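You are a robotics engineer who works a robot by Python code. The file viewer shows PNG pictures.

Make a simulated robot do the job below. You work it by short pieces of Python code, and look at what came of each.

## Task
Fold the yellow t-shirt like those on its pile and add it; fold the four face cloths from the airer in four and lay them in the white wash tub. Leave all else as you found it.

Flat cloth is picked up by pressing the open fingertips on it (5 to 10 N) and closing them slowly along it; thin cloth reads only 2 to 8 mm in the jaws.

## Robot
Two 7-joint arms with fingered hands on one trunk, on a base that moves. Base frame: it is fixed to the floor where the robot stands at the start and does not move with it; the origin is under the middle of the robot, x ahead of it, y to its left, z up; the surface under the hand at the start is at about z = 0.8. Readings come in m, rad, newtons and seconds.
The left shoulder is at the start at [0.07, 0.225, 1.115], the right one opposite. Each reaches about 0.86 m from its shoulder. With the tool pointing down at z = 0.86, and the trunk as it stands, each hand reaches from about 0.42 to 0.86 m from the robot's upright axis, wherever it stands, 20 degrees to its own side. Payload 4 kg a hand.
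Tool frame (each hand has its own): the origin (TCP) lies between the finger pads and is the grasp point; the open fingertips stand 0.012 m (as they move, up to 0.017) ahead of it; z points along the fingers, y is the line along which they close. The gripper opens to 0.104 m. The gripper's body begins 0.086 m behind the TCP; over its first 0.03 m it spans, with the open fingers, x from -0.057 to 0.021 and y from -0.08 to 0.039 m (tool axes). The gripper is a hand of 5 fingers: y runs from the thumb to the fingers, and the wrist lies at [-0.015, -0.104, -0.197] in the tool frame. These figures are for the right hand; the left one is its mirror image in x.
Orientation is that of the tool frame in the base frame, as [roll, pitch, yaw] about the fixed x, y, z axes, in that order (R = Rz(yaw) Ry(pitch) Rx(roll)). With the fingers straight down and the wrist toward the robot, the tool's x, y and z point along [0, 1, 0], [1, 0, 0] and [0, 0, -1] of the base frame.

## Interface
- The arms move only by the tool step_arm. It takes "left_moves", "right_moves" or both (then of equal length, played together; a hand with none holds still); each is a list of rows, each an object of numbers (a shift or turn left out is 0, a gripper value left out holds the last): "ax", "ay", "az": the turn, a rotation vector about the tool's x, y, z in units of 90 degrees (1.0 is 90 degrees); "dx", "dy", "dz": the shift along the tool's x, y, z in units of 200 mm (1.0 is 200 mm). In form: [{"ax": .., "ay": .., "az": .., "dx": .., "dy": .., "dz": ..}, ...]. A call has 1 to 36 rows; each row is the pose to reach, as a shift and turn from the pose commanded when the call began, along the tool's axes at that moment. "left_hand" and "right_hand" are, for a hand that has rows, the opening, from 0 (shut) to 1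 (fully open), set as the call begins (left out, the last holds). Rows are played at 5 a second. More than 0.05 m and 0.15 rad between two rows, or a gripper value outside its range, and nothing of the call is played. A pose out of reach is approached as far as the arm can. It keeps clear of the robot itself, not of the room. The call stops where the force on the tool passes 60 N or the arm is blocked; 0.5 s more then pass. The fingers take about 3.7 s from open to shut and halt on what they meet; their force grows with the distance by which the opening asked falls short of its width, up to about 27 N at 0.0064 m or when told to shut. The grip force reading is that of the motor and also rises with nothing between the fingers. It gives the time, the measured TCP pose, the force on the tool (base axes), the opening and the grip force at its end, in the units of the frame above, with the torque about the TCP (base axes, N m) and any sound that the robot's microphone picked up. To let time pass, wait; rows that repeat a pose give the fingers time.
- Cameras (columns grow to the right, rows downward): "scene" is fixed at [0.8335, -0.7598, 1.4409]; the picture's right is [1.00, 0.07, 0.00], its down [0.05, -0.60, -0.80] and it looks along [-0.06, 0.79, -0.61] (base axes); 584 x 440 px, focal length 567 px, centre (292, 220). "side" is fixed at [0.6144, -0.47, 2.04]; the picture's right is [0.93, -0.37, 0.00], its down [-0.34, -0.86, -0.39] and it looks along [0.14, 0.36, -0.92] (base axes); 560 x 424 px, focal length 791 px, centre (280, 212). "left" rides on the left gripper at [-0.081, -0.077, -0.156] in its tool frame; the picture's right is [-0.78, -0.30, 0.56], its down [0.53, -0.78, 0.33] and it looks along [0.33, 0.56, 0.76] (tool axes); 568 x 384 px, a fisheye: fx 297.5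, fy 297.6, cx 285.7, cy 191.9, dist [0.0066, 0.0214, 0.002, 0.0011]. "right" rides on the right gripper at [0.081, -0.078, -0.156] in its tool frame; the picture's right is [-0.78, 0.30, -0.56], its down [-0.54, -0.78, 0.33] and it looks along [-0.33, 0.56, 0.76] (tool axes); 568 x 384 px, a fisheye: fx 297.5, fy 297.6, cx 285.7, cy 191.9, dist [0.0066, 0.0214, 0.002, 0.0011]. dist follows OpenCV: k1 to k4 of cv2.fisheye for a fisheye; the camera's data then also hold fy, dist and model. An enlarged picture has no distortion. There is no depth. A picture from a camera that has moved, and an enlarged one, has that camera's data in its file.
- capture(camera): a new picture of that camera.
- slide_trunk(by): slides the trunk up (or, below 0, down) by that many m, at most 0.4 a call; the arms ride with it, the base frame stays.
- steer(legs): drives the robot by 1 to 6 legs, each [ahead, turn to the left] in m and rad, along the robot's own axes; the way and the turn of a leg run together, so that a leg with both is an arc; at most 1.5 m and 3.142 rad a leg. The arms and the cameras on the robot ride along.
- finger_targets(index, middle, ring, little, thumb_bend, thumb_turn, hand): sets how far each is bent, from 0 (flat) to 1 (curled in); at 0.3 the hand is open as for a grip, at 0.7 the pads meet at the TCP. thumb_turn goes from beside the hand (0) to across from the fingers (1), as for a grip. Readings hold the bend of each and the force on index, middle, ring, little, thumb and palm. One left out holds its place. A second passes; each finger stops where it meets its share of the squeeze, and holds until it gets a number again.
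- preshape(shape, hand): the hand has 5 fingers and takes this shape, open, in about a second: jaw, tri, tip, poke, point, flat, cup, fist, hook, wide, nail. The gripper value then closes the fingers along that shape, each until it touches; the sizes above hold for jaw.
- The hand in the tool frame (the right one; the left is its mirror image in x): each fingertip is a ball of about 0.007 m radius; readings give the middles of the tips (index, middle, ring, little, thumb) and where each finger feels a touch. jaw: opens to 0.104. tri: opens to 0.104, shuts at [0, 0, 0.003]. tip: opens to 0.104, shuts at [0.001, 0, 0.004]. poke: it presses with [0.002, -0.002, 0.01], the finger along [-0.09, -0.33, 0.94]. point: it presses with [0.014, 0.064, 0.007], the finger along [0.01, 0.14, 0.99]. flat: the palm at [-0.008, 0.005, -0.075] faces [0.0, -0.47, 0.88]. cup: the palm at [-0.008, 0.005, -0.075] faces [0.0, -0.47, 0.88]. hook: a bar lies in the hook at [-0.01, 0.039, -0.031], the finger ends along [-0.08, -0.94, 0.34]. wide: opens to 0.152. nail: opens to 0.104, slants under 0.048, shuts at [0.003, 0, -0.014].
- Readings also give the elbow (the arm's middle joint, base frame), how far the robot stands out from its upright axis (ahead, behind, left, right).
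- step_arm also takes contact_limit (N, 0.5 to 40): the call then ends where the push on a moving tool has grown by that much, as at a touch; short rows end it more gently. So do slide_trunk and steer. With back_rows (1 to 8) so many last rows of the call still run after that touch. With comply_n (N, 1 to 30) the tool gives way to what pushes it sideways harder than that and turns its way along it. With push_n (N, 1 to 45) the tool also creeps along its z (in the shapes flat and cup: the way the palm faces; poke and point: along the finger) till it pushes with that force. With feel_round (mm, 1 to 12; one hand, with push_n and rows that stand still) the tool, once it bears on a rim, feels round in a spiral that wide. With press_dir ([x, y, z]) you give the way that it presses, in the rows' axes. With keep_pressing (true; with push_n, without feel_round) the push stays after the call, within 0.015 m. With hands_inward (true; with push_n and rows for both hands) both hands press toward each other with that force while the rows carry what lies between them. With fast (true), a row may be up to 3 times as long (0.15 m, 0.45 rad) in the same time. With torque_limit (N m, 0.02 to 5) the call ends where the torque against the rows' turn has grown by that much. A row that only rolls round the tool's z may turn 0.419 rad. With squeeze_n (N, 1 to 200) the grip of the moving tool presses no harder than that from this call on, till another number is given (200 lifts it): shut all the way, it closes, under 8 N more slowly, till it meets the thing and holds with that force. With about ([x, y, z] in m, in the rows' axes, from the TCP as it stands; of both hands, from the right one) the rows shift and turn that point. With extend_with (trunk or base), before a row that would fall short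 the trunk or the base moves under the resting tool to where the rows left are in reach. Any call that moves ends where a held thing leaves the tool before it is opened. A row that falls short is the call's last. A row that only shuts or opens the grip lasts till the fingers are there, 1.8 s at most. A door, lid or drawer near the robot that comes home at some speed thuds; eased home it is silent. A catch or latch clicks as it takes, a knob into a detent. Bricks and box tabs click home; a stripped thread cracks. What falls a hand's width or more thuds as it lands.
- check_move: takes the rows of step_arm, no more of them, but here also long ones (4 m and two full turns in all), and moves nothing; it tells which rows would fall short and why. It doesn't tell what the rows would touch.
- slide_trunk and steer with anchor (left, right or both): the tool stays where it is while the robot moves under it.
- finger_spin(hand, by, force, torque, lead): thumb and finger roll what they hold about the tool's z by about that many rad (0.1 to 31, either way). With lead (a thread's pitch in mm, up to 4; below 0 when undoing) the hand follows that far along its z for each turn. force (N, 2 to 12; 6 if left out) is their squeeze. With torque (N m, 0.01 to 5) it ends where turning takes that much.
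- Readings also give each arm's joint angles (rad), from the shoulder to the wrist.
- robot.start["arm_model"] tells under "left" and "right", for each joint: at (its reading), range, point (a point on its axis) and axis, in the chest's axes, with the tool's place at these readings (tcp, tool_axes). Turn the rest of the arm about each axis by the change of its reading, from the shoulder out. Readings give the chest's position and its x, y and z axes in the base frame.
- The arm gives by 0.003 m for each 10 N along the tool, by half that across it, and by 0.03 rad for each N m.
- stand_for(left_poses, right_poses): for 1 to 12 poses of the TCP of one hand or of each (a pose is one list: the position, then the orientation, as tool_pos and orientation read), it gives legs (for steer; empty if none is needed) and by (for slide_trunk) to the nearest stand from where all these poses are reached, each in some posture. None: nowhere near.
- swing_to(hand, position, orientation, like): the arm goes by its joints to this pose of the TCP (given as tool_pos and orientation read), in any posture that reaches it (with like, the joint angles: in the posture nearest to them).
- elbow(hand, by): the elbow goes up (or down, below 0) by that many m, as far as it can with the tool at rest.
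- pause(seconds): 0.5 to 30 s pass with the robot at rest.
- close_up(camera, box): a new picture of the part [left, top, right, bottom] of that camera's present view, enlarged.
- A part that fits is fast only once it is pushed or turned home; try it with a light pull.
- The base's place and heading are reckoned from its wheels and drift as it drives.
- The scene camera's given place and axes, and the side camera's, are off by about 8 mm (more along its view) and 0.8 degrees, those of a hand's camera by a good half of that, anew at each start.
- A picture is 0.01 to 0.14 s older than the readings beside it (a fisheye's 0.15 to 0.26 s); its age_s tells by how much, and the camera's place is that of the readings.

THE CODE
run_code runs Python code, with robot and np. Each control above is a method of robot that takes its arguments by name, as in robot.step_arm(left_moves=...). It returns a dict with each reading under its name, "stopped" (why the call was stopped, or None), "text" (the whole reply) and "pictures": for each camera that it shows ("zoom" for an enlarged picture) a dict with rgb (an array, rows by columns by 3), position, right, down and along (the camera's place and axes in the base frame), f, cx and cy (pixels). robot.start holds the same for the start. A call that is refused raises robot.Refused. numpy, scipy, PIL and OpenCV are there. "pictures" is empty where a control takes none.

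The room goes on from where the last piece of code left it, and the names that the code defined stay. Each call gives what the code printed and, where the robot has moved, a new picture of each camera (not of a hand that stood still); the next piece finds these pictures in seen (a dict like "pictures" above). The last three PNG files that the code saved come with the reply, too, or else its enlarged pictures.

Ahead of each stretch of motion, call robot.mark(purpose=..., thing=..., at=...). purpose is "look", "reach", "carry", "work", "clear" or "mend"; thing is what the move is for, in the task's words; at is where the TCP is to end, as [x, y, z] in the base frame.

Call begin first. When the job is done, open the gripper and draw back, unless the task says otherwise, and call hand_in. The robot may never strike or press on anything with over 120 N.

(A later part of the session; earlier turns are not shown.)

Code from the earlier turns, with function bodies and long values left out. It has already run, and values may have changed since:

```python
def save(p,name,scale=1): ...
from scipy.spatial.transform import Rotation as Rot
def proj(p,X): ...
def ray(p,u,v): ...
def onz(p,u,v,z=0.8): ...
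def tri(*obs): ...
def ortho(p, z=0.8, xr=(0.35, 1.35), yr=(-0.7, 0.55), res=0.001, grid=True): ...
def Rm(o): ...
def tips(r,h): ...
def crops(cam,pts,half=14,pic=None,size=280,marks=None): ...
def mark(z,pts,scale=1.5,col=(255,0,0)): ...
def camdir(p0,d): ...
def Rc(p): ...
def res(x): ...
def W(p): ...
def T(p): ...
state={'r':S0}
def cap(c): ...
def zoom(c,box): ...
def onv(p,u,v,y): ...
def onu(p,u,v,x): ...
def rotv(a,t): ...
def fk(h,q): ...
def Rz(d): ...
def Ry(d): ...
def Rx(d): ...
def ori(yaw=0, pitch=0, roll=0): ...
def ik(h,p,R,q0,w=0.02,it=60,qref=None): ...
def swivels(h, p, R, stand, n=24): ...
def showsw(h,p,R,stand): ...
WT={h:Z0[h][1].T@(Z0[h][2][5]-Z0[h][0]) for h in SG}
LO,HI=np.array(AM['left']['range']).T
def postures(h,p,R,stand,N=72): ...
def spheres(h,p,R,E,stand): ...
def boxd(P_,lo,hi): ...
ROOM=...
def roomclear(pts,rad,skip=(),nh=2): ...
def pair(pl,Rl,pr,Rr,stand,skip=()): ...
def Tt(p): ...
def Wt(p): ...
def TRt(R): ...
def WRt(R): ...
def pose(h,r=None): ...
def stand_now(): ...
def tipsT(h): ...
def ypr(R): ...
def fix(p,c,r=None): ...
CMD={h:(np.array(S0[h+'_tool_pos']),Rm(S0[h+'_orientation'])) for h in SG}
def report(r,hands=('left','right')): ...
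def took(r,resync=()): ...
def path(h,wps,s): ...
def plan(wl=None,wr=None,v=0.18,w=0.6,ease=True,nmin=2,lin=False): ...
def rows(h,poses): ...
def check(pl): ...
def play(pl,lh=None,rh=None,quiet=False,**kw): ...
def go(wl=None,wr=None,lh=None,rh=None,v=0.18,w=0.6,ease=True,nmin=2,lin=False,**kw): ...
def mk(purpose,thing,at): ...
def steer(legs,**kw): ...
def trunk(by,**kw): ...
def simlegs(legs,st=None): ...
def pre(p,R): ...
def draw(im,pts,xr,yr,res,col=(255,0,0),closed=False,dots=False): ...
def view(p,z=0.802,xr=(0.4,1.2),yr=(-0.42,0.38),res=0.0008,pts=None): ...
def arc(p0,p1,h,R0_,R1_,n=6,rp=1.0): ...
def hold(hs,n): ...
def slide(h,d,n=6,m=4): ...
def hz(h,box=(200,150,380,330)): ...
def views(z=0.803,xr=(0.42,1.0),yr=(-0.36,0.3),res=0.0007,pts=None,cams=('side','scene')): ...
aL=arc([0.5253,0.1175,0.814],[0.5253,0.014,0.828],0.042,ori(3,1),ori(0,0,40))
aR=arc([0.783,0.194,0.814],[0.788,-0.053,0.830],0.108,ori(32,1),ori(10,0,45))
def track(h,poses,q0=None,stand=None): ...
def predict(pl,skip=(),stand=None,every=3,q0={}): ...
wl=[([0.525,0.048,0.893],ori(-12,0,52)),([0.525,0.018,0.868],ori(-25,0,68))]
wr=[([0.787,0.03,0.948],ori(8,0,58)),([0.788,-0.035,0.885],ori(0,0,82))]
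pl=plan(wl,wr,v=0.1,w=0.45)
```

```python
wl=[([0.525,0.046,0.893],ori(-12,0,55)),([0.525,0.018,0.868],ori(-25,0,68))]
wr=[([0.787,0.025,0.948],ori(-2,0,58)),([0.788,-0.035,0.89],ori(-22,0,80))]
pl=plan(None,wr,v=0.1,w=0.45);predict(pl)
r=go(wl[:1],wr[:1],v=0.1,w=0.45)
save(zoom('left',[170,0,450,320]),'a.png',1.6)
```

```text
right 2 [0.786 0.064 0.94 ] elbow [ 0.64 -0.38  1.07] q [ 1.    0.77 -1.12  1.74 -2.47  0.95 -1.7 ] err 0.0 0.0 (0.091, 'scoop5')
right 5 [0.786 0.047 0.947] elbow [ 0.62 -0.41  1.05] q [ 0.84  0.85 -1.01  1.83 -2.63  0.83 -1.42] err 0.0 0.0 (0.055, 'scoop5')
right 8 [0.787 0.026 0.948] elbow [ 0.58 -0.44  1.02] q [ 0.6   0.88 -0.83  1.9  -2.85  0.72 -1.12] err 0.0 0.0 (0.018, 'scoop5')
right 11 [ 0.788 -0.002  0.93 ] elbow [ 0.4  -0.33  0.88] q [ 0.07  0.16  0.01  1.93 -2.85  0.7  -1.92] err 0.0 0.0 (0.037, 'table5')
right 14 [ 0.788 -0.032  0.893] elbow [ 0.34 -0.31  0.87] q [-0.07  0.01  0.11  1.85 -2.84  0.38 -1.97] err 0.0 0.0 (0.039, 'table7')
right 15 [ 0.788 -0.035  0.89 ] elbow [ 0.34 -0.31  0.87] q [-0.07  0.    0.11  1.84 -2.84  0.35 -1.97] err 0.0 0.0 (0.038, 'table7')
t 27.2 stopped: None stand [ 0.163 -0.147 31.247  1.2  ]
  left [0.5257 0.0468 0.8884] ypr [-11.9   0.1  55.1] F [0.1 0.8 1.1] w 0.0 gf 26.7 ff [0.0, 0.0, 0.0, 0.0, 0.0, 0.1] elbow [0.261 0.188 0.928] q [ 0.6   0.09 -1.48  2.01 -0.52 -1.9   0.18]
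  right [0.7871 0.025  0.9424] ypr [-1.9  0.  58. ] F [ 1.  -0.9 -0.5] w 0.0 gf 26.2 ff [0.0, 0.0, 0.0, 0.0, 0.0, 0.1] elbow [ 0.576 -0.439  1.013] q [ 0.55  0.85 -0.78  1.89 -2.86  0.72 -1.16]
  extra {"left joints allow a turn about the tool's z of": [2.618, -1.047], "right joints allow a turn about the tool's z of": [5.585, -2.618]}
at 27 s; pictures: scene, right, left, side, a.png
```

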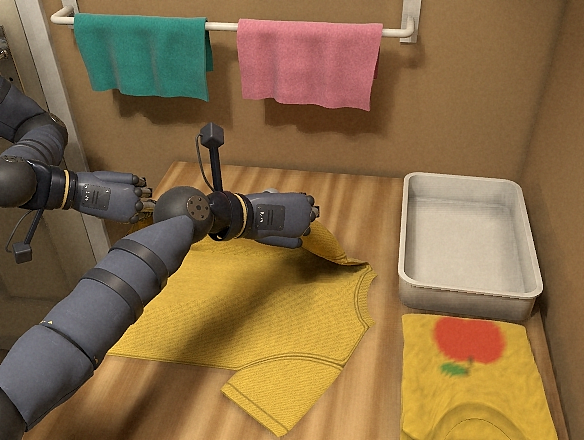

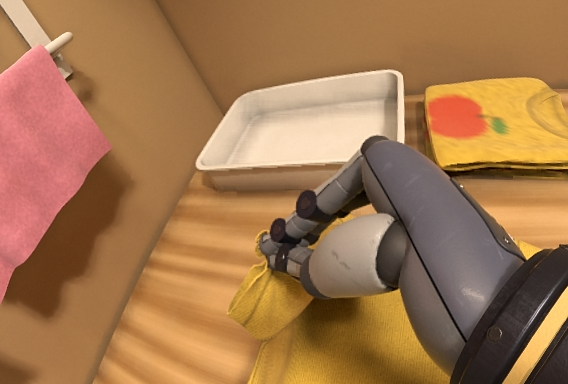

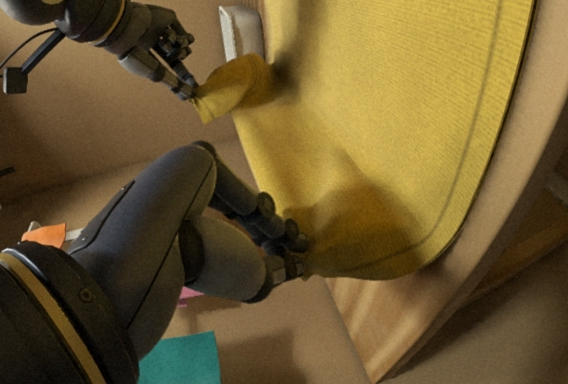

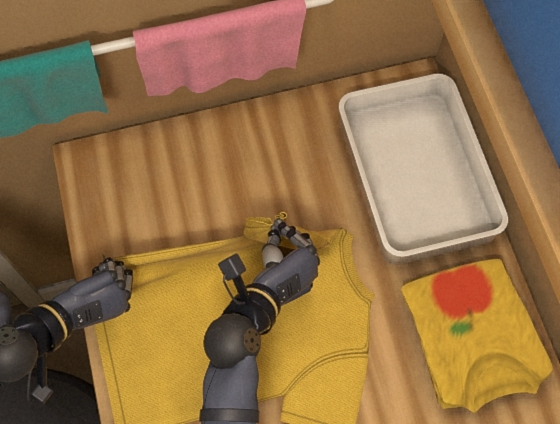

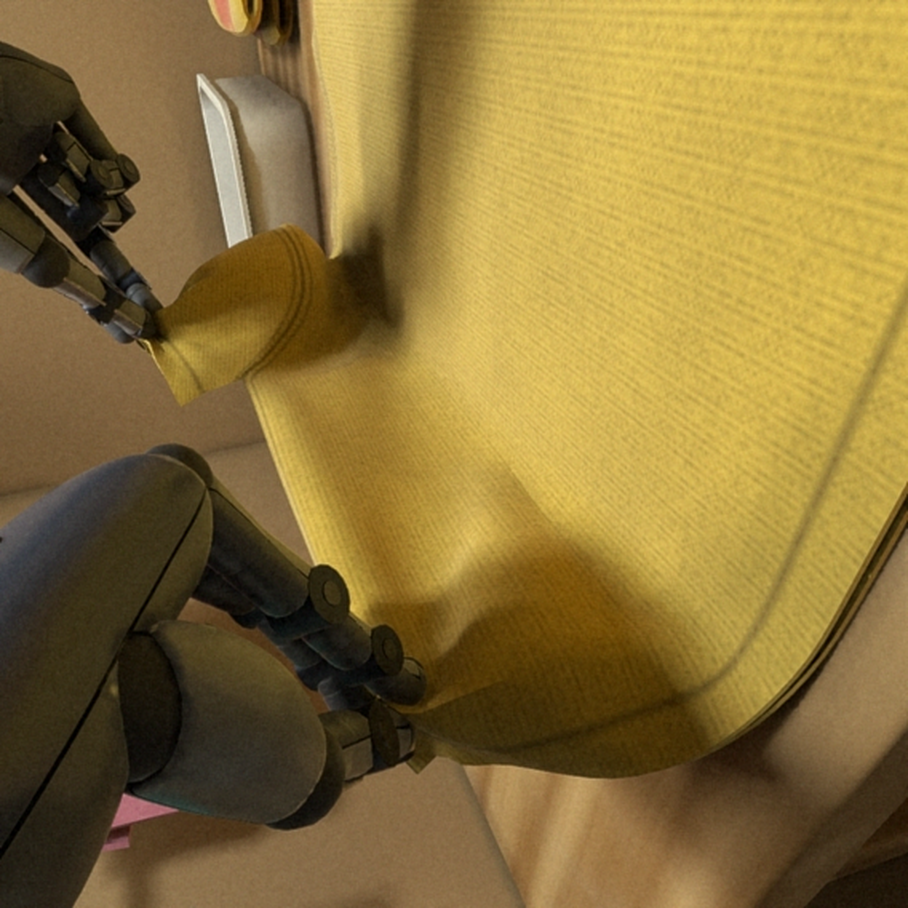

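```python
zU=zoom('left',[0,170,260,384]);save(zU,'a.png',1.6)
save(zoom('left',[380,130,568,384]),'b.png',1.4)
print(onv(cap('left'),65,226,0.27),onv(cap('left'),67,245,0.27),onv(cap('left'),83,231,0.279))
ROOM['counter']=([0.565,-2,0],[1.2,-0.392,0.908]);ROOM['scoop']=([0.61,-0.6,0],[0.85,-0.48,0.955])
def score(pl,skip=(),stand=None,q0={}):
    stand=stand or stand_now();out={}
    for h,ps in pl.items():
        o=track(h,ps,q0.get(h),stand);cl=[roomclear(*spheres(h,*ps[i],o[i][3],stand),skip) for i in range(len(ps))]
        qs=np.array([a[0] for a in o]);qa=np.vstack([q0.get(h,state['r'][h+'_joint angles']),qs])
        out[h]=(min(cl),'err %.3f'%max(a[1] for a in o),'dq %.2f'%np.abs(np.diff(qa,axis=0)).max(),'lim %.2f'%np.minimum(qs-LO,HI-qs).min(),o[-1][3].round(2),qs[-1].round(2))
    return out
for y in(-35,-20,-5,10,25):
    for pt,ro in((0,70),(0,80),(-15,75)):
        print(y,pt,ro,score(plan(None,[([0.788,-0.03,0.925],ori(y/2,pt/2,(58+ro)/2)),([0.788,-0.05,0.88],ori(y,pt,ro))],v=0.08,w=0.35))['right'])
```

```text
[0.87953463 0.27       1.30467222] [0.81924509 0.27       1.28264692] [0.85819608 0.279      1.25544196]
-35 0 70 ((0.009, 'counter5'), 'err 0.009', 'dq 0.47', 'lim 0.01', array([ 0.29, -0.19,  0.89]), array([-0.01, -0.39,  0.39,  1.89, -2.86,  0.47, -2.42]))
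-35 0 80 ((0.01, 'counter5'), 'err 0.000', 'dq 0.28', 'lim 0.01', array([ 0.28, -0.2 ,  0.89]), array([-0.05, -0.38,  0.34,  1.84, -2.85,  0.28, -2.31]))
-35 -15 75 ((0.012, 'counter7'), 'err 0.000', 'dq 0.20', 'lim 0.01', array([ 0.35, -0.34,  0.87]), array([-0.08,  0.1 ,  0.1 ,  1.87, -2.86,  0.48, -1.84]))
-20 0 70 ((0.012, 'counter6'), 'err 0.000', 'dq 0.22', 'lim 0.01', array([ 0.35, -0.31,  0.87]), array([-0.06,  0.03,  0.15,  1.9 , -2.86,  0.56, -2.03]))
-20 0 80 ((0.011, 'counter6'), 'err 0.000', 'dq 0.21', 'lim 0.01', array([ 0.35, -0.35,  0.87]), array([-0.1 ,  0.15,  0.05,  1.82, -2.85,  0.29, -1.81]))
-20 -15 75 ((-0.009, 'counter8'), 'err 0.000', 'dq 0.11', 'lim 0.01', array([ 0.47, -0.47,  0.95]), array([ 0.02,  0.71, -0.31,  1.77, -2.85,  0.23, -1.27]))
-5 0 70 ((-0.004, 'counter8'), 'err 0.000', 'dq 0.11', 'lim 0.01', array([ 0.47, -0.47,  0.95]), array([ 0.03,  0.72, -0.31,  1.8 , -2.85,  0.3 , -1.37]))
-5 0 80 ((-0.013, 'counter8'), 'err 0.000', 'dq 0.14', 'lim 0.01', array([ 0.46, -0.46,  0.93]), array([-0.01,  0.66, -0.28,  1.72, -2.85,  0.08, -1.34]))
-5 -15 75 ((0.023, 'scoop7'), 'err 0.000', 'dq 0.16', 'lim 0.03', array([ 0.55, -0.49,  1.04]), array([ 0.41,  1.03, -0.89,  1.61, -2.66, -0.13, -1.14]))
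10 0 70 ((0.024, 'scoop5'), 'err 0.000', 'dq 0.14', 'lim 0.02', array([ 0.56, -0.5 ,  1.04]), array([ 0.42,  1.05, -0.88,  1.64, -2.71, -0.06, -1.19]))
10 0 80 ((0.007, 'counter9'), 'err 0.000', 'dq 0.17', 'lim 0.02', array([ 0.54, -0.49,  1.01]), array([ 0.3 ,  0.96, -0.75,  1.55, -2.8 , -0.24, -1.09]))
10 -15 75 ((0.025, 'scoop5'), 'err 0.000', 'dq 0.37', 'lim 0.03', array([ 0.62, -0.45,  1.12]), array([ 1.14,  1.04, -1.85,  1.38, -2.47, -0.56, -1.08]))
25 0 70 ((0.025, 'scoop5'), 'err 0.000', 'dq 0.39', 'lim 0.03', array([ 0.62, -0.46,  1.12]), array([ 1.16,  1.06, -1.85,  1.42, -2.48, -0.49, -1.17]))
25 0 80 ((0.024, 'scoop5'), 'err 0.000', 'dq 0.23', 'lim 0.03', array([ 0.61, -0.46,  1.08]), array([ 0.9 ,  1.02, -1.54,  1.31, -2.62, -0.63, -1.03]))
25 -15 75 ((0.025, 'scoop5'), 'err 0.000', 'dq 0.59', 'lim 0.04', array([ 0.65, -0.39,  1.14]), array([ 1.39,  0.84, -2.31,  1.09, -2.45, -0.96, -0.95]))
at 32 s; pictures: a.png, b.png
```

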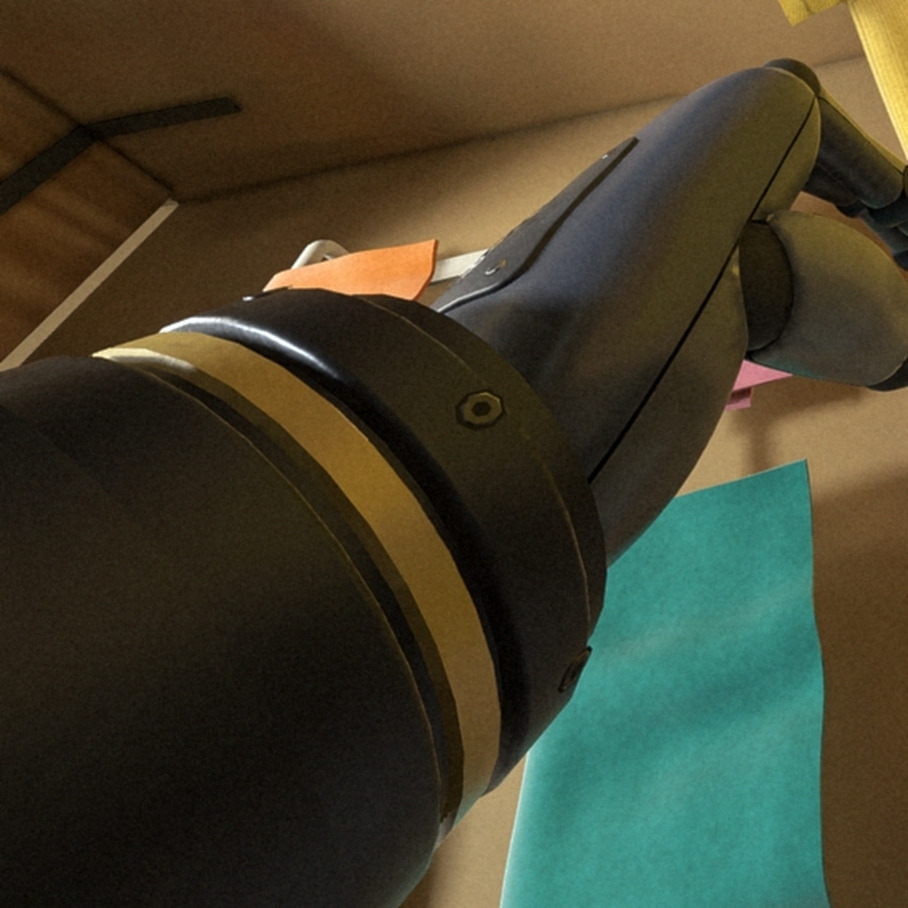

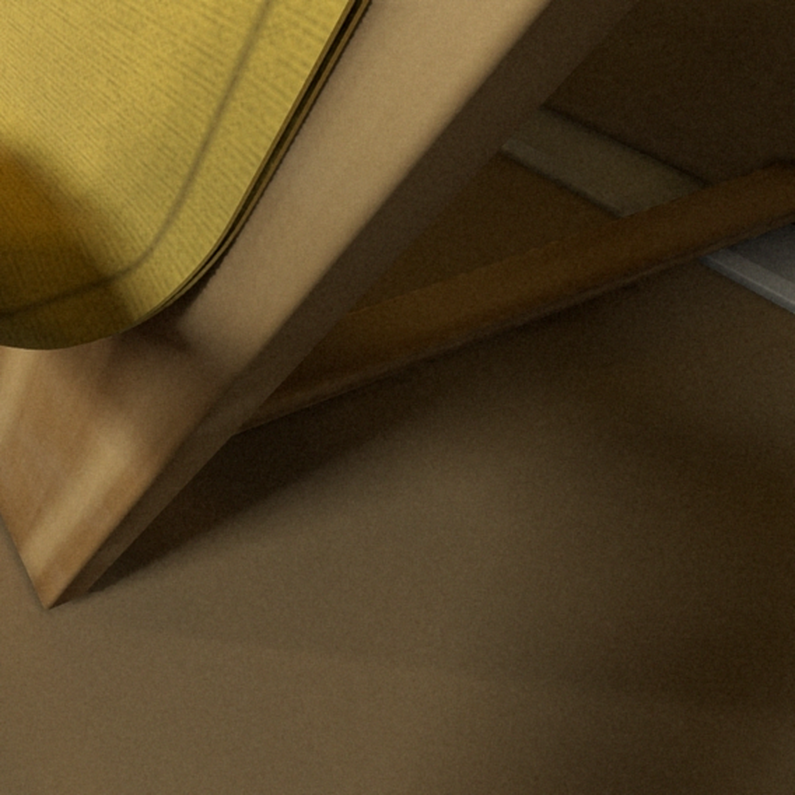

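```python
for y,ro in((-25,75),(-30,85),(-40,90),(-45,100)):
    pl=plan([([0.525,0.03,0.878],ori((y-12)/2,0,(55+ro)/2)),([0.527,0.008,0.842],ori(y,0,ro))],[([0.788,-0.02,0.928],ori(11,0,68)),([0.788,-0.05,0.875],ori(22,0,78))],v=0.08,w=0.35)
    print(y,ro,score(pl));check(pl)
    p,R=pl['left'][-1];print('cam',(p+R@[-0.081,-0.077,-0.156]).round(3),'wrist',(p+R@WT['left']).round(3),'collar',(p+R@[0.015,-0.06,-0.14]).round(3))
```

```text
-25 75 {'left': ((0.035, 'rail5'), 'err 0.000', 'dq 0.05', 'lim 0.10', array([0.26, 0.18, 0.93]), array([ 0.61,  0.07, -1.82,  1.79, -0.78, -1.78,  0.21])), 'right': ((0.024, 'scoop5'), 'err 0.000', 'dq 0.19', 'lim 0.03', array([ 0.6 , -0.47,  1.08]), array([ 0.84,  1.04, -1.47,  1.37, -2.59, -0.53, -1.1 ]))}
10 rows: every row is in reach
left fingertips at the last pose, as now bent (base frame): [[0.525, -0.048, 0.829], [0.528, -0.044, 0.845], [0.493, -0.095, 0.878], [0.489, -0.097, 0.892], [0.517, -0.039, 0.838]]
right fingertips at the last pose, as now bent (base frame): [[0.775, -0.133, 0.878], [0.779, -0.133, 0.861], [0.793, -0.205, 0.859], [0.794, -0.211, 0.848], [0.772, -0.136, 0.868]]
cam [ 0.385 -0.115  0.804] wrist [ 0.353 -0.117  0.908] collar [ 0.417 -0.086  0.893]
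-30 85 {'left': ((0.024, 'table15'), 'err 0.000', 'dq 0.05', 'lim 0.10', array([0.27, 0.19, 0.93]), array([ 0.64,  0.08, -1.93,  1.74, -0.9 , -1.76,  0.2 ])), 'right': ((0.024, 'scoop5'), 'err 0.000', 'dq 0.17', 'lim 0.03', array([ 0.6 , -0.47,  1.08]), array([ 0.83,  1.04, -1.46,  1.37, -2.6 , -0.53, -1.09]))}
11 rows: every row is in reach
left fingertips at the last pose, as now bent (base frame): [[0.526, -0.047, 0.829], [0.528, -0.046, 0.846], [0.485, -0.097, 0.868], [0.48, -0.1, 0.88], [0.518, -0.039, 0.839]]
right fingertips at the last pose, as now bent (base frame): [[0.775, -0.133, 0.878], [0.779, -0.133, 0.861], [0.793, -0.205, 0.859], [0.794, -0.211, 0.848], [0.772, -0.136, 0.868]]
cam [ 0.379 -0.094  0.775] wrist [ 0.339 -0.109  0.874] collar [ 0.406 -0.082  0.869]
-40 90 {'left': ((0.007, 'rail5'), 'err 0.000', 'dq 0.05', 'lim 0.10', array([0.26, 0.22, 0.94]), array([ 0.69,  0.16, -2.02,  1.78, -0.99, -1.64,  0.22])), 'right': ((0.024, 'scoop5'), 'err 0.000', 'dq 0.14', 'lim 0.02', array([ 0.6 , -0.47,  1.08]), array([ 0.83,  1.04, -1.46,  1.37, -2.6 , -0.53, -1.09]))}
13 rows: every row is in reach
left fingertips at the last pose, as now bent (base frame): [[0.527, -0.047, 0.829], [0.528, -0.047, 0.846], [0.475, -0.091, 0.862], [0.47, -0.094, 0.874], [0.52, -0.038, 0.839]]
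right fingertips at the last pose, as now bent (base frame): [[0.775, -0.133, 0.878], [0.779, -0.133, 0.861], [0.793, -0.205, 0.859], [0.794, -0.211, 0.848], [0.772, -0.136, 0.868]]
cam [ 0.368 -0.062  0.761] wrist [ 0.32  -0.076  0.857] collar [ 0.391 -0.061  0.857]
-45 100 {'left': ((-0.003, 'rail5'), 'err 0.000', 'dq 0.05', 'lim 0.10', array([0.27, 0.22, 0.95]), array([ 0.73,  0.17, -2.12,  1.7 , -1.13, -1.62,  0.25])), 'right': ((0.024, 'scoop5'), 'err 0.000', 'dq 0.11', 'lim 0.02', array([ 0.6 , -0.47,  1.08]), array([ 0.82,  1.04, -1.45,  1.37, -2.61, -0.53, -1.09]))}
16 rows: every row is in reach
left fingertips at the last pose, as now bent (base frame): [[0.528, -0.046, 0.83], [0.527, -0.048, 0.847], [0.469, -0.089, 0.851], [0.462, -0.092, 0.862], [0.521, -0.038, 0.84]]
right fingertips at the last pose, as now bent (base frame): [[0.775, -0.133, 0.878], [0.779, -0.133, 0.861], [0.793, -0.205, 0.859], [0.794, -0.211, 0.848], [0.772, -0.136, 0.868]]
cam [ 0.374 -0.036  0.735] wrist [ 0.314 -0.057  0.822] collar [ 0.385 -0.049  0.832]
at 36 s; pictures: scene, side
```

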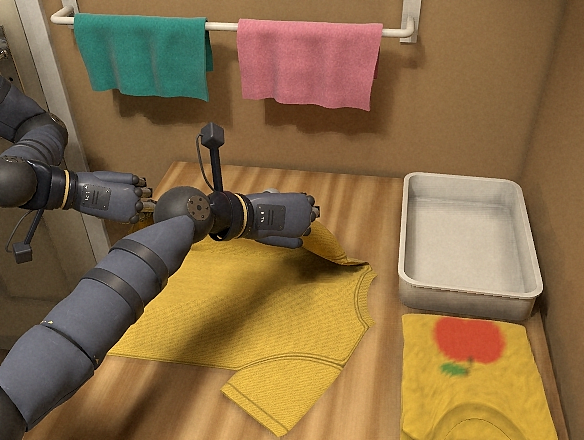

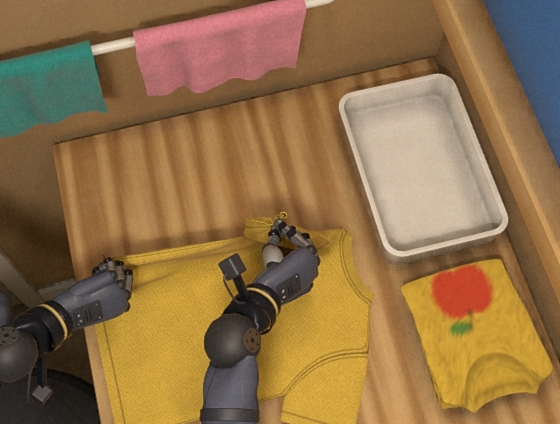

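```python
r=go([([0.525,0.026,0.882],ori(-24,0,79)),([0.527,0.002,0.848],ori(-31,0,88))],[([0.788,-0.015,0.93],ori(11,0,70)),([0.788,-0.048,0.872],ori(22,0,78))],v=0.08,w=0.4)
save(zoom('side',[70,200,400,400]),'a.png',2)
```

```text
t 42.0 stopped: None stand [ 0.163 -0.147 31.247  1.2  ]
  left [0.5278 0.0034 0.8435] ypr [-28.6   2.7  88. ] F [1.8 1.7 2.7] w 0.0 gf 27.0 ff [0.0, 0.0, 0.1, 0.0, 0.1, 0.0] elbow [0.227 0.177 0.907] q [ 0.49  0.12 -1.79  1.72 -1.08 -1.61  0.1 ]
  right [ 0.7882 -0.048   0.8665] ypr [21.9 -0.  78. ] F [ 0.6 -2.   1.1] w 0.0 gf 26.8 ff [0.0, 0.0, 0.0, 0.0, 0.1, 0.0] elbow [ 0.604 -0.46   1.078] q [ 0.87  1.02 -1.53  1.35 -2.53 -0.56 -1.14]
  extra {"left joints allow a turn about the tool's z of": [1.396, -1.047], "right joints allow a turn about the tool's z of": [1.047, -1.047]}
at 42 s; pictures: scene, right, left, side, a.png
```

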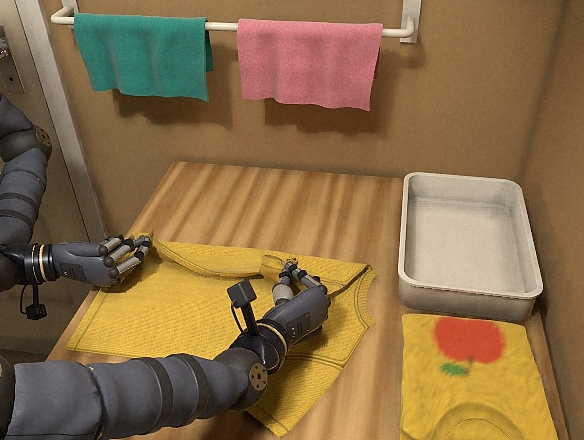

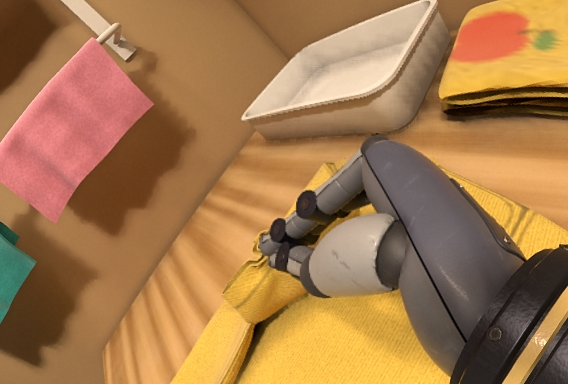

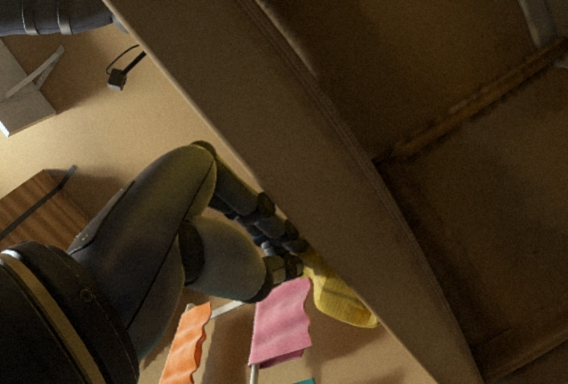

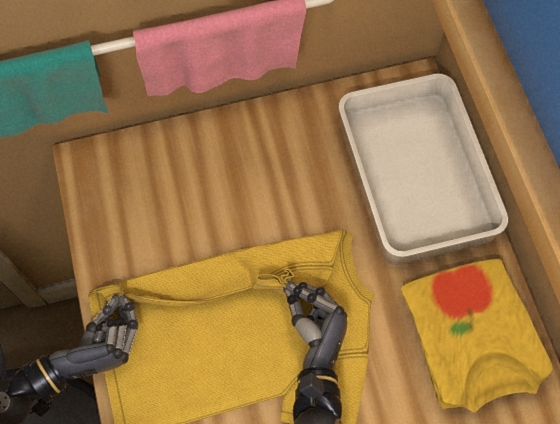

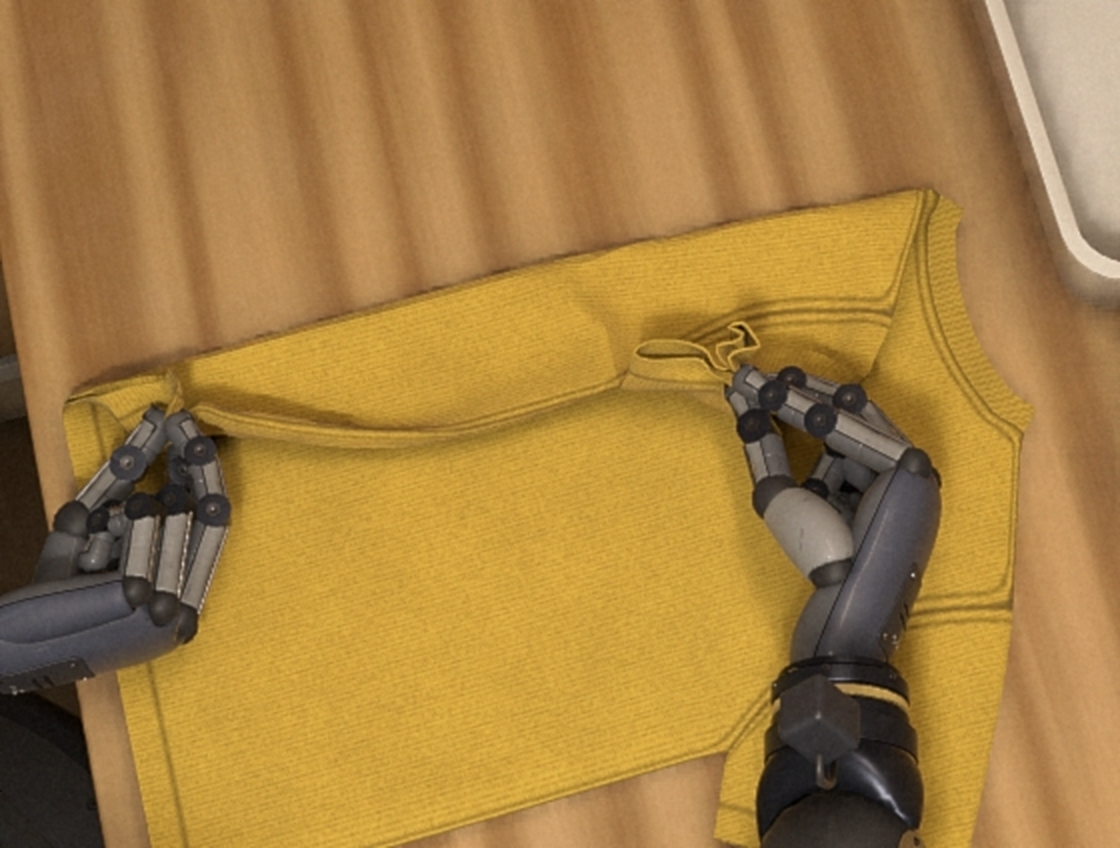

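```python
r=took(robot.pause(seconds=0.5)) if False else state['r']
save(view(cap('side'),0.808,(0.42,1.0),(-0.3,0.2),0.0006),'a.png')
zU2=zoom('left',[130,250,400,384]);save(zU2,'b.png',1.8)
cL=cap('left');save(np.clip(255*(cL['rgb']/255.)**0.55,0,255).astype(np.uint8),'c.png',2)
```

```text
at 42 s; pictures: a.png, b.png, c.png
```

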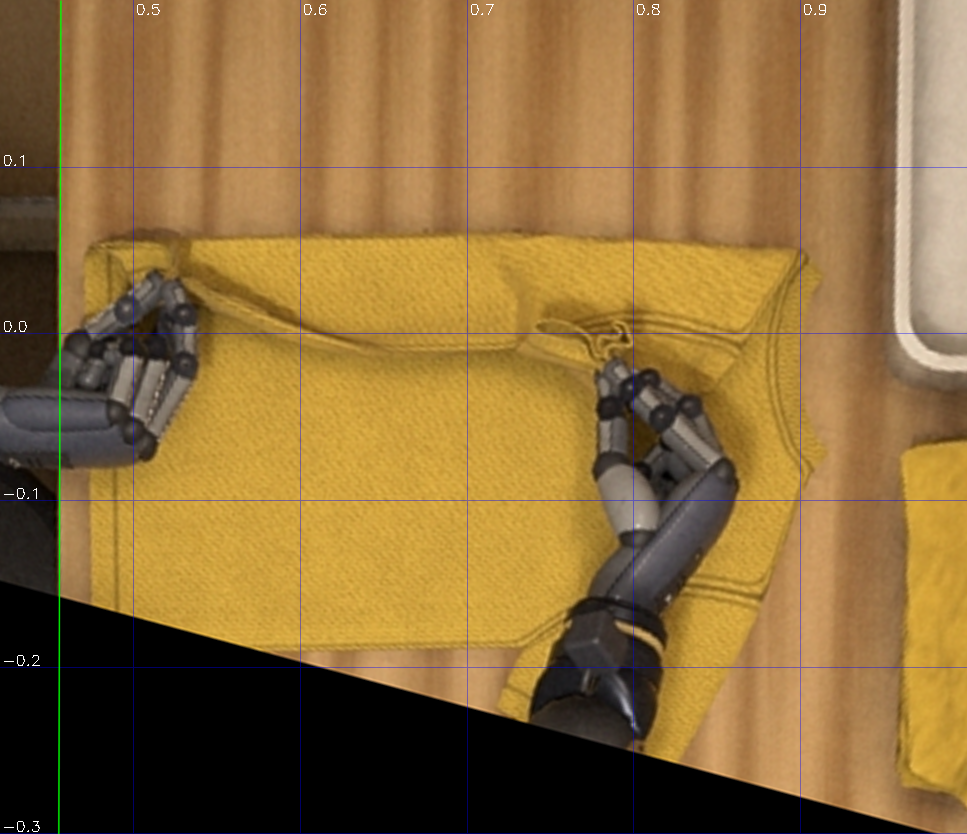

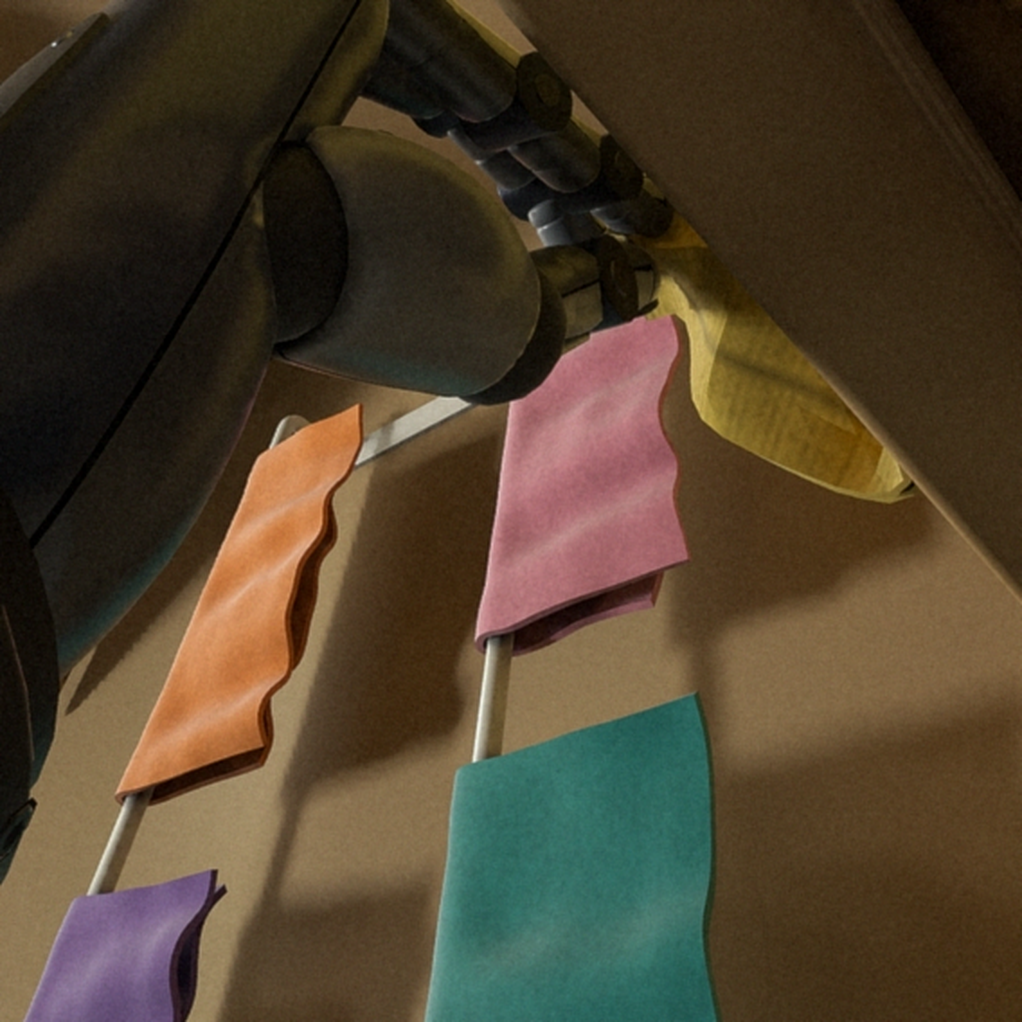

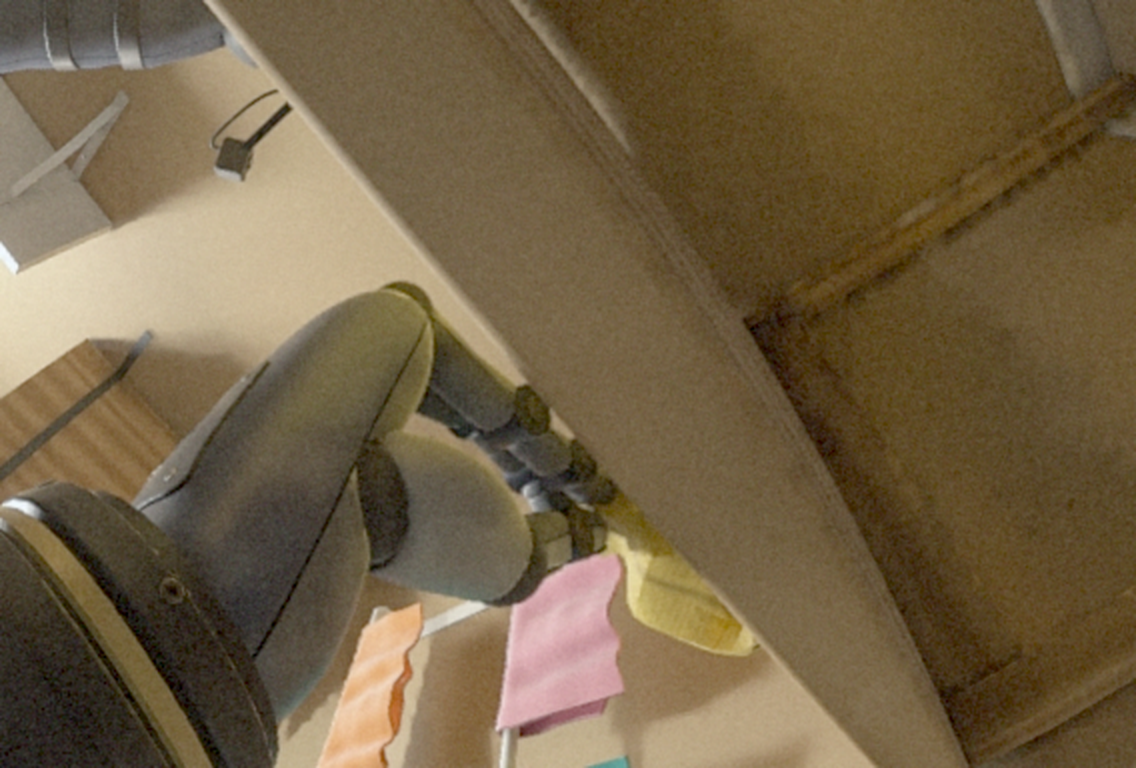

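```python
wl=[([0.527,0.026,0.858],ori(-28,2,84))];wr=[([0.788,0.045,0.912],ori(18,0,72))]
print(score(plan(wl,wr,v=0.09)))
r=go(wl,wr,v=0.09,w=0.4)
save(view(cap('side'),0.808,(0.42,1.0),(-0.3,0.2),0.0006),'a.png')
```

```text
{'left': ((0.027, 'table15'), 'err 0.000', 'dq 0.02', 'lim 0.39', array([0.22, 0.2 , 0.91]), array([ 0.51,  0.18, -1.74,  1.83, -1.01, -1.61,  0.07])), 'right': ((0.037, 'table15'), 'err 0.000', 'dq 0.09', 'lim 0.33', array([ 0.62, -0.43,  1.07]), array([ 0.91,  0.92, -1.36,  1.51, -2.45, -0.11, -1.28]))}
t 43.8 stopped: None stand [ 0.163 -0.147 31.247  1.2  ]
  left [0.5273 0.0268 0.8535] ypr [-27.2   3.   84.2] F [1.4 1.7 2.6] w 0.0 gf 27.3 ff [0.0, 0.1, 0.1, 0.0, 0.0, 0.0] elbow [0.223 0.198 0.913] q [ 0.52  0.18 -1.76  1.82 -1.01 -1.61  0.09]
  right [0.7884 0.0452 0.9064] ypr [17.9  0.  71.9] F [ 0.2 -0.6 -0.4] w 0.0 gf 27.1 ff [0.1, 0.1, 0.0, 0.0, 0.0, 0.1] elbow [ 0.616 -0.426  1.068] q [ 0.9   0.92 -1.36  1.5  -2.45 -0.12 -1.3 ]
  extra {"left joints allow a turn about the tool's z of": [1.396, -1.396], "right joints allow a turn about the tool's z of": [2.618, -1.571]}
at 44 s; pictures: scene, right, left, side, a.png
```

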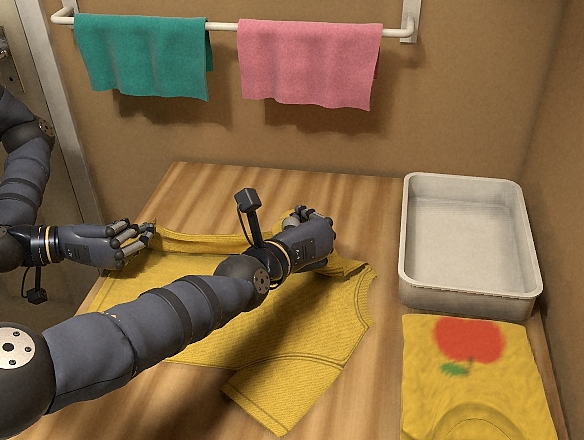

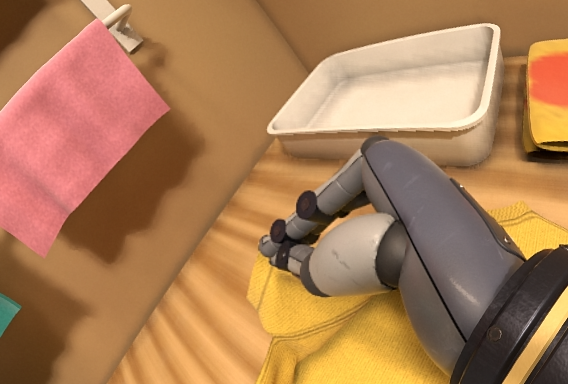

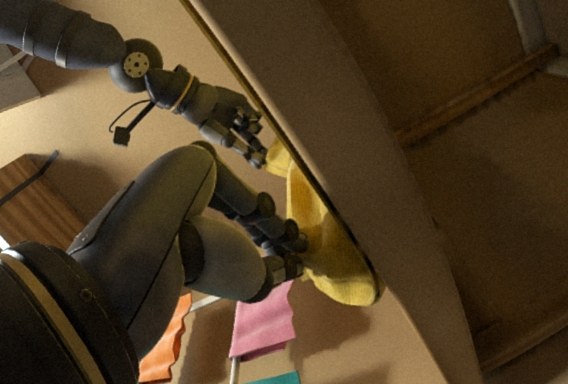

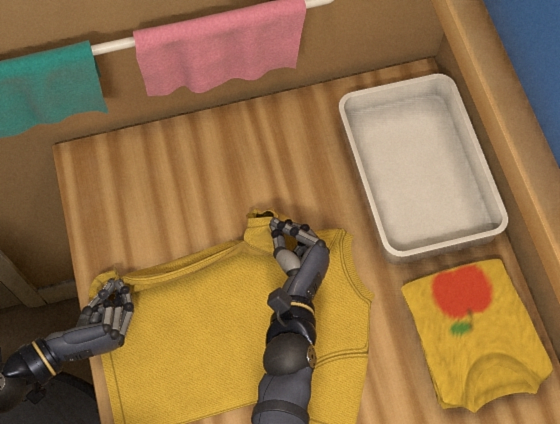

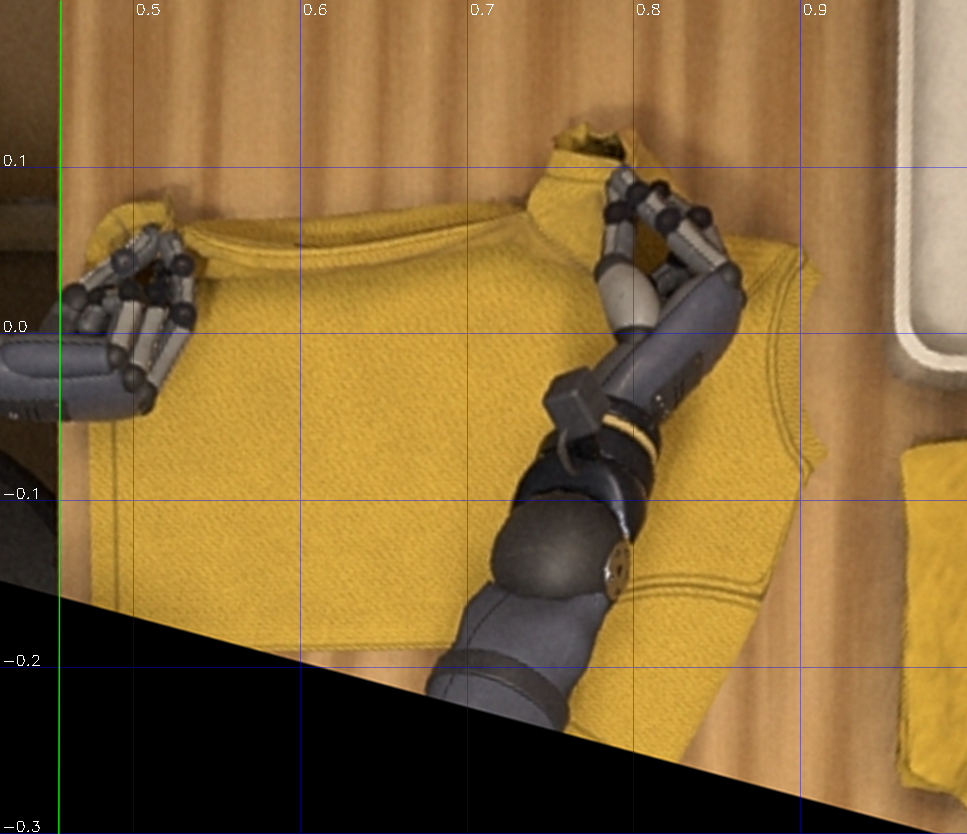

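```python
def play(pl,lh=None,rh=None,quiet=False,**kw):
    n=len(next(iter(pl.values())));nc=int(np.ceil(n/36));cuts=np.linspace(0,n,nc+1).round().astype(int)
    for a,b in zip(cuts[:-1],cuts[1:]):
        k=dict(kw)
        for h,ps in pl.items(): k[h+'_moves']=rows(h,ps[a:b])
        if a==0:
            if lh is not None: k['left_hand']=float(lh)
            if rh is not None: k['right_hand']=float(rh)
        r=took(robot.step_arm(**k))
        for h,ps in pl.items():
            p,R=Wt(ps[b-1][0]),WRt(ps[b-1][1]);pm,Rme=np.array(r[h+'_tool_pos']),Rm(r[h+'_orientation']);Fm=np.array(r[h+'_wrist_force'])
            da=Rot.from_matrix(R@Rme.T).magnitude();Rn=R if da<0.02 else Rme
            if 'push_n' in kw or (Fm[2]>4.5): pm=pm-np.array([0,0,0.00065*max(0,Fm[2])])
            CMD[h]=(p if (np.linalg.norm(pm-p)<0.0012 and not r['stopped']) else pm,Rn)
        if r['stopped']: break
    if not quiet: report(r,tuple(pl))
    return r
took(state['r'],('left','right'))
wl=[([0.527,0.03,0.856],ori(-27,3,83)),([0.527,0.024,0.85],ori(-27,3,86)),([0.527,0.016,0.842],ori(-27,3,88))]
wr=[([0.792,0.098,0.912],ori(18,0,66)),([0.795,0.035,0.893],ori(20,0,75)),([0.796,-0.022,0.866],ori(22,0,80))]
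print(score(plan(wl,wr,v=0.09)))
r=go(wl,wr,v=0.09,w=0.4)
save(view(cap('side'),0.808,(0.42,1.0),(-0.3,0.2),0.0006),'a.png')
```

```text
{'left': ((0.02, 'table15'), 'err 0.000', 'dq 0.02', 'lim 0.38', array([0.23, 0.18, 0.91]), array([ 0.51,  0.14, -1.79,  1.72, -1.07, -1.63,  0.11])), 'right': ((0.026, 'table15'), 'err 0.000', 'dq 0.11', 'lim 0.39', array([ 0.61, -0.44,  1.07]), array([ 0.91,  0.94, -1.58,  1.27, -2.47, -0.58, -1.15]))}
t 47.3 stopped: None stand [ 0.163 -0.147 31.247  1.2  ]
  left [0.5269 0.0159 0.8414] ypr [-34.8  -4.8  87.6] F [1.  0.6 4. ] w 0.0 gf 27.2 ff [0.0, 0.0, 0.0, 0.1, 0.1, 0.0] elbow [0.224 0.184 0.908] q [ 0.5   0.14 -1.78  1.73 -1.07 -1.62  0.11]
  right [ 0.7965 -0.0221  0.866 ] ypr [21.7 -0.5 79.9] F [ 1.4 -0.1  2.6] w 0.0 gf 27.6 ff [0.0, 0.0, 0.0, 0.1, 0.0, 0.0] elbow [ 0.615 -0.435  1.073] q [ 0.92  0.94 -1.6   1.27 -2.47 -0.58 -1.15]
  extra {"left joints allow a turn about the tool's z of": [1.396, -1.222], "right joints allow a turn about the tool's z of": [1.047, -0.873]}
at 47 s; pictures: scene, right, left, side, a.png
```

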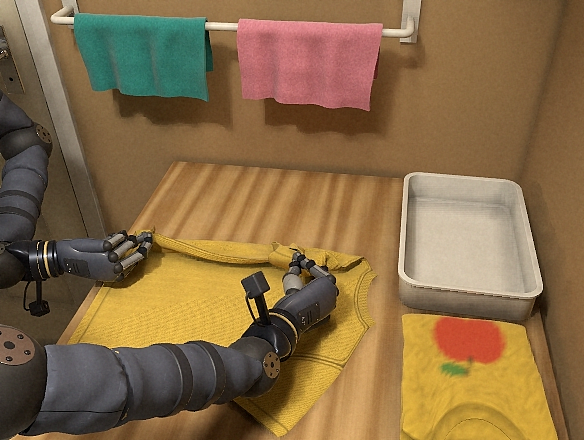

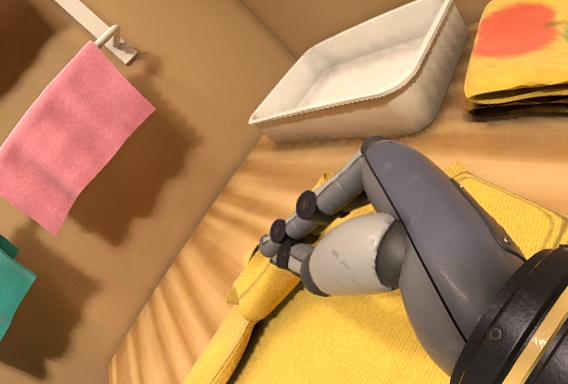

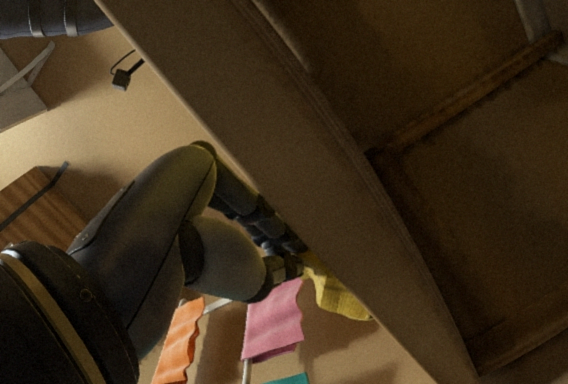

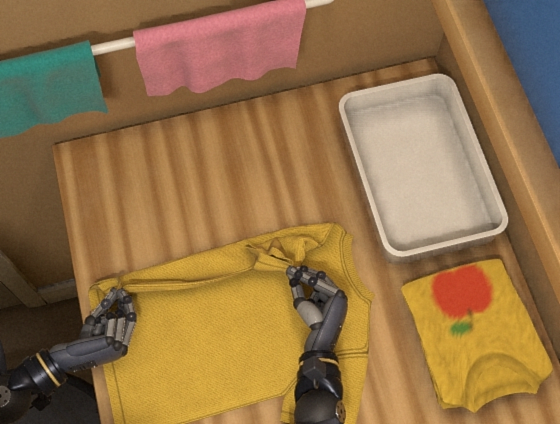

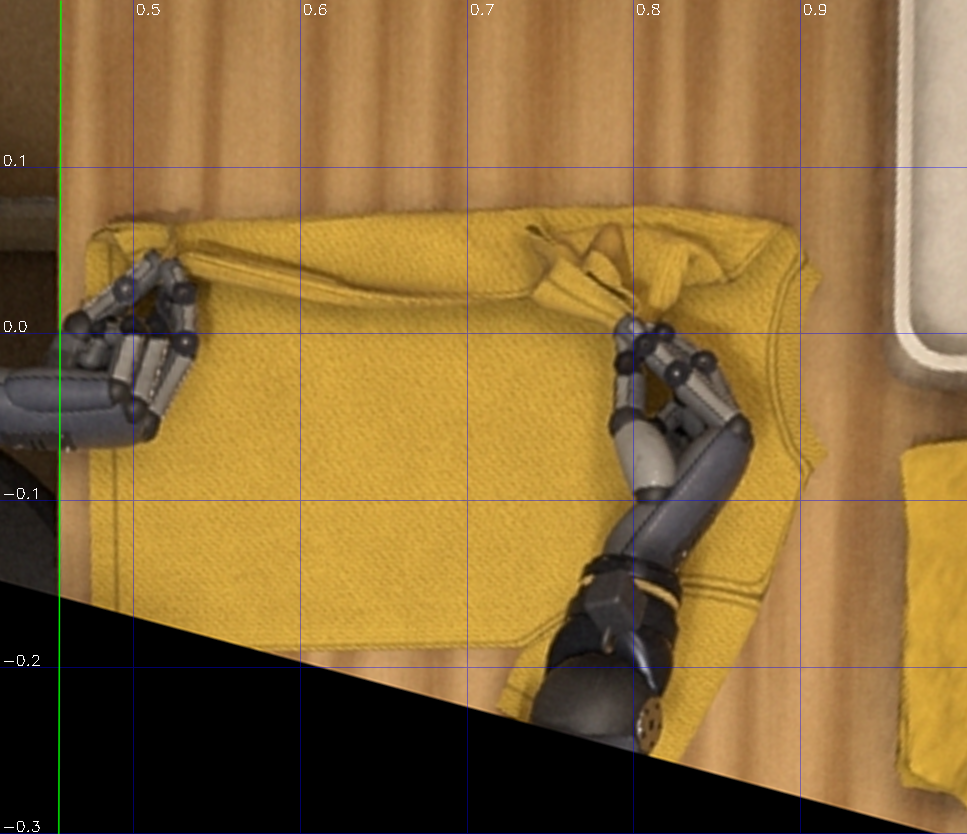

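```python
save(zoom('side',[230,205,370,310]),'a.png',1.8);save(zoom('scene',[240,215,380,300]),'b.png',1.8);save(zoom('right',[190,170,370,350]),'c.png',1.6)
```

```text
at 48 s; pictures: a.png, b.png, c.png
```

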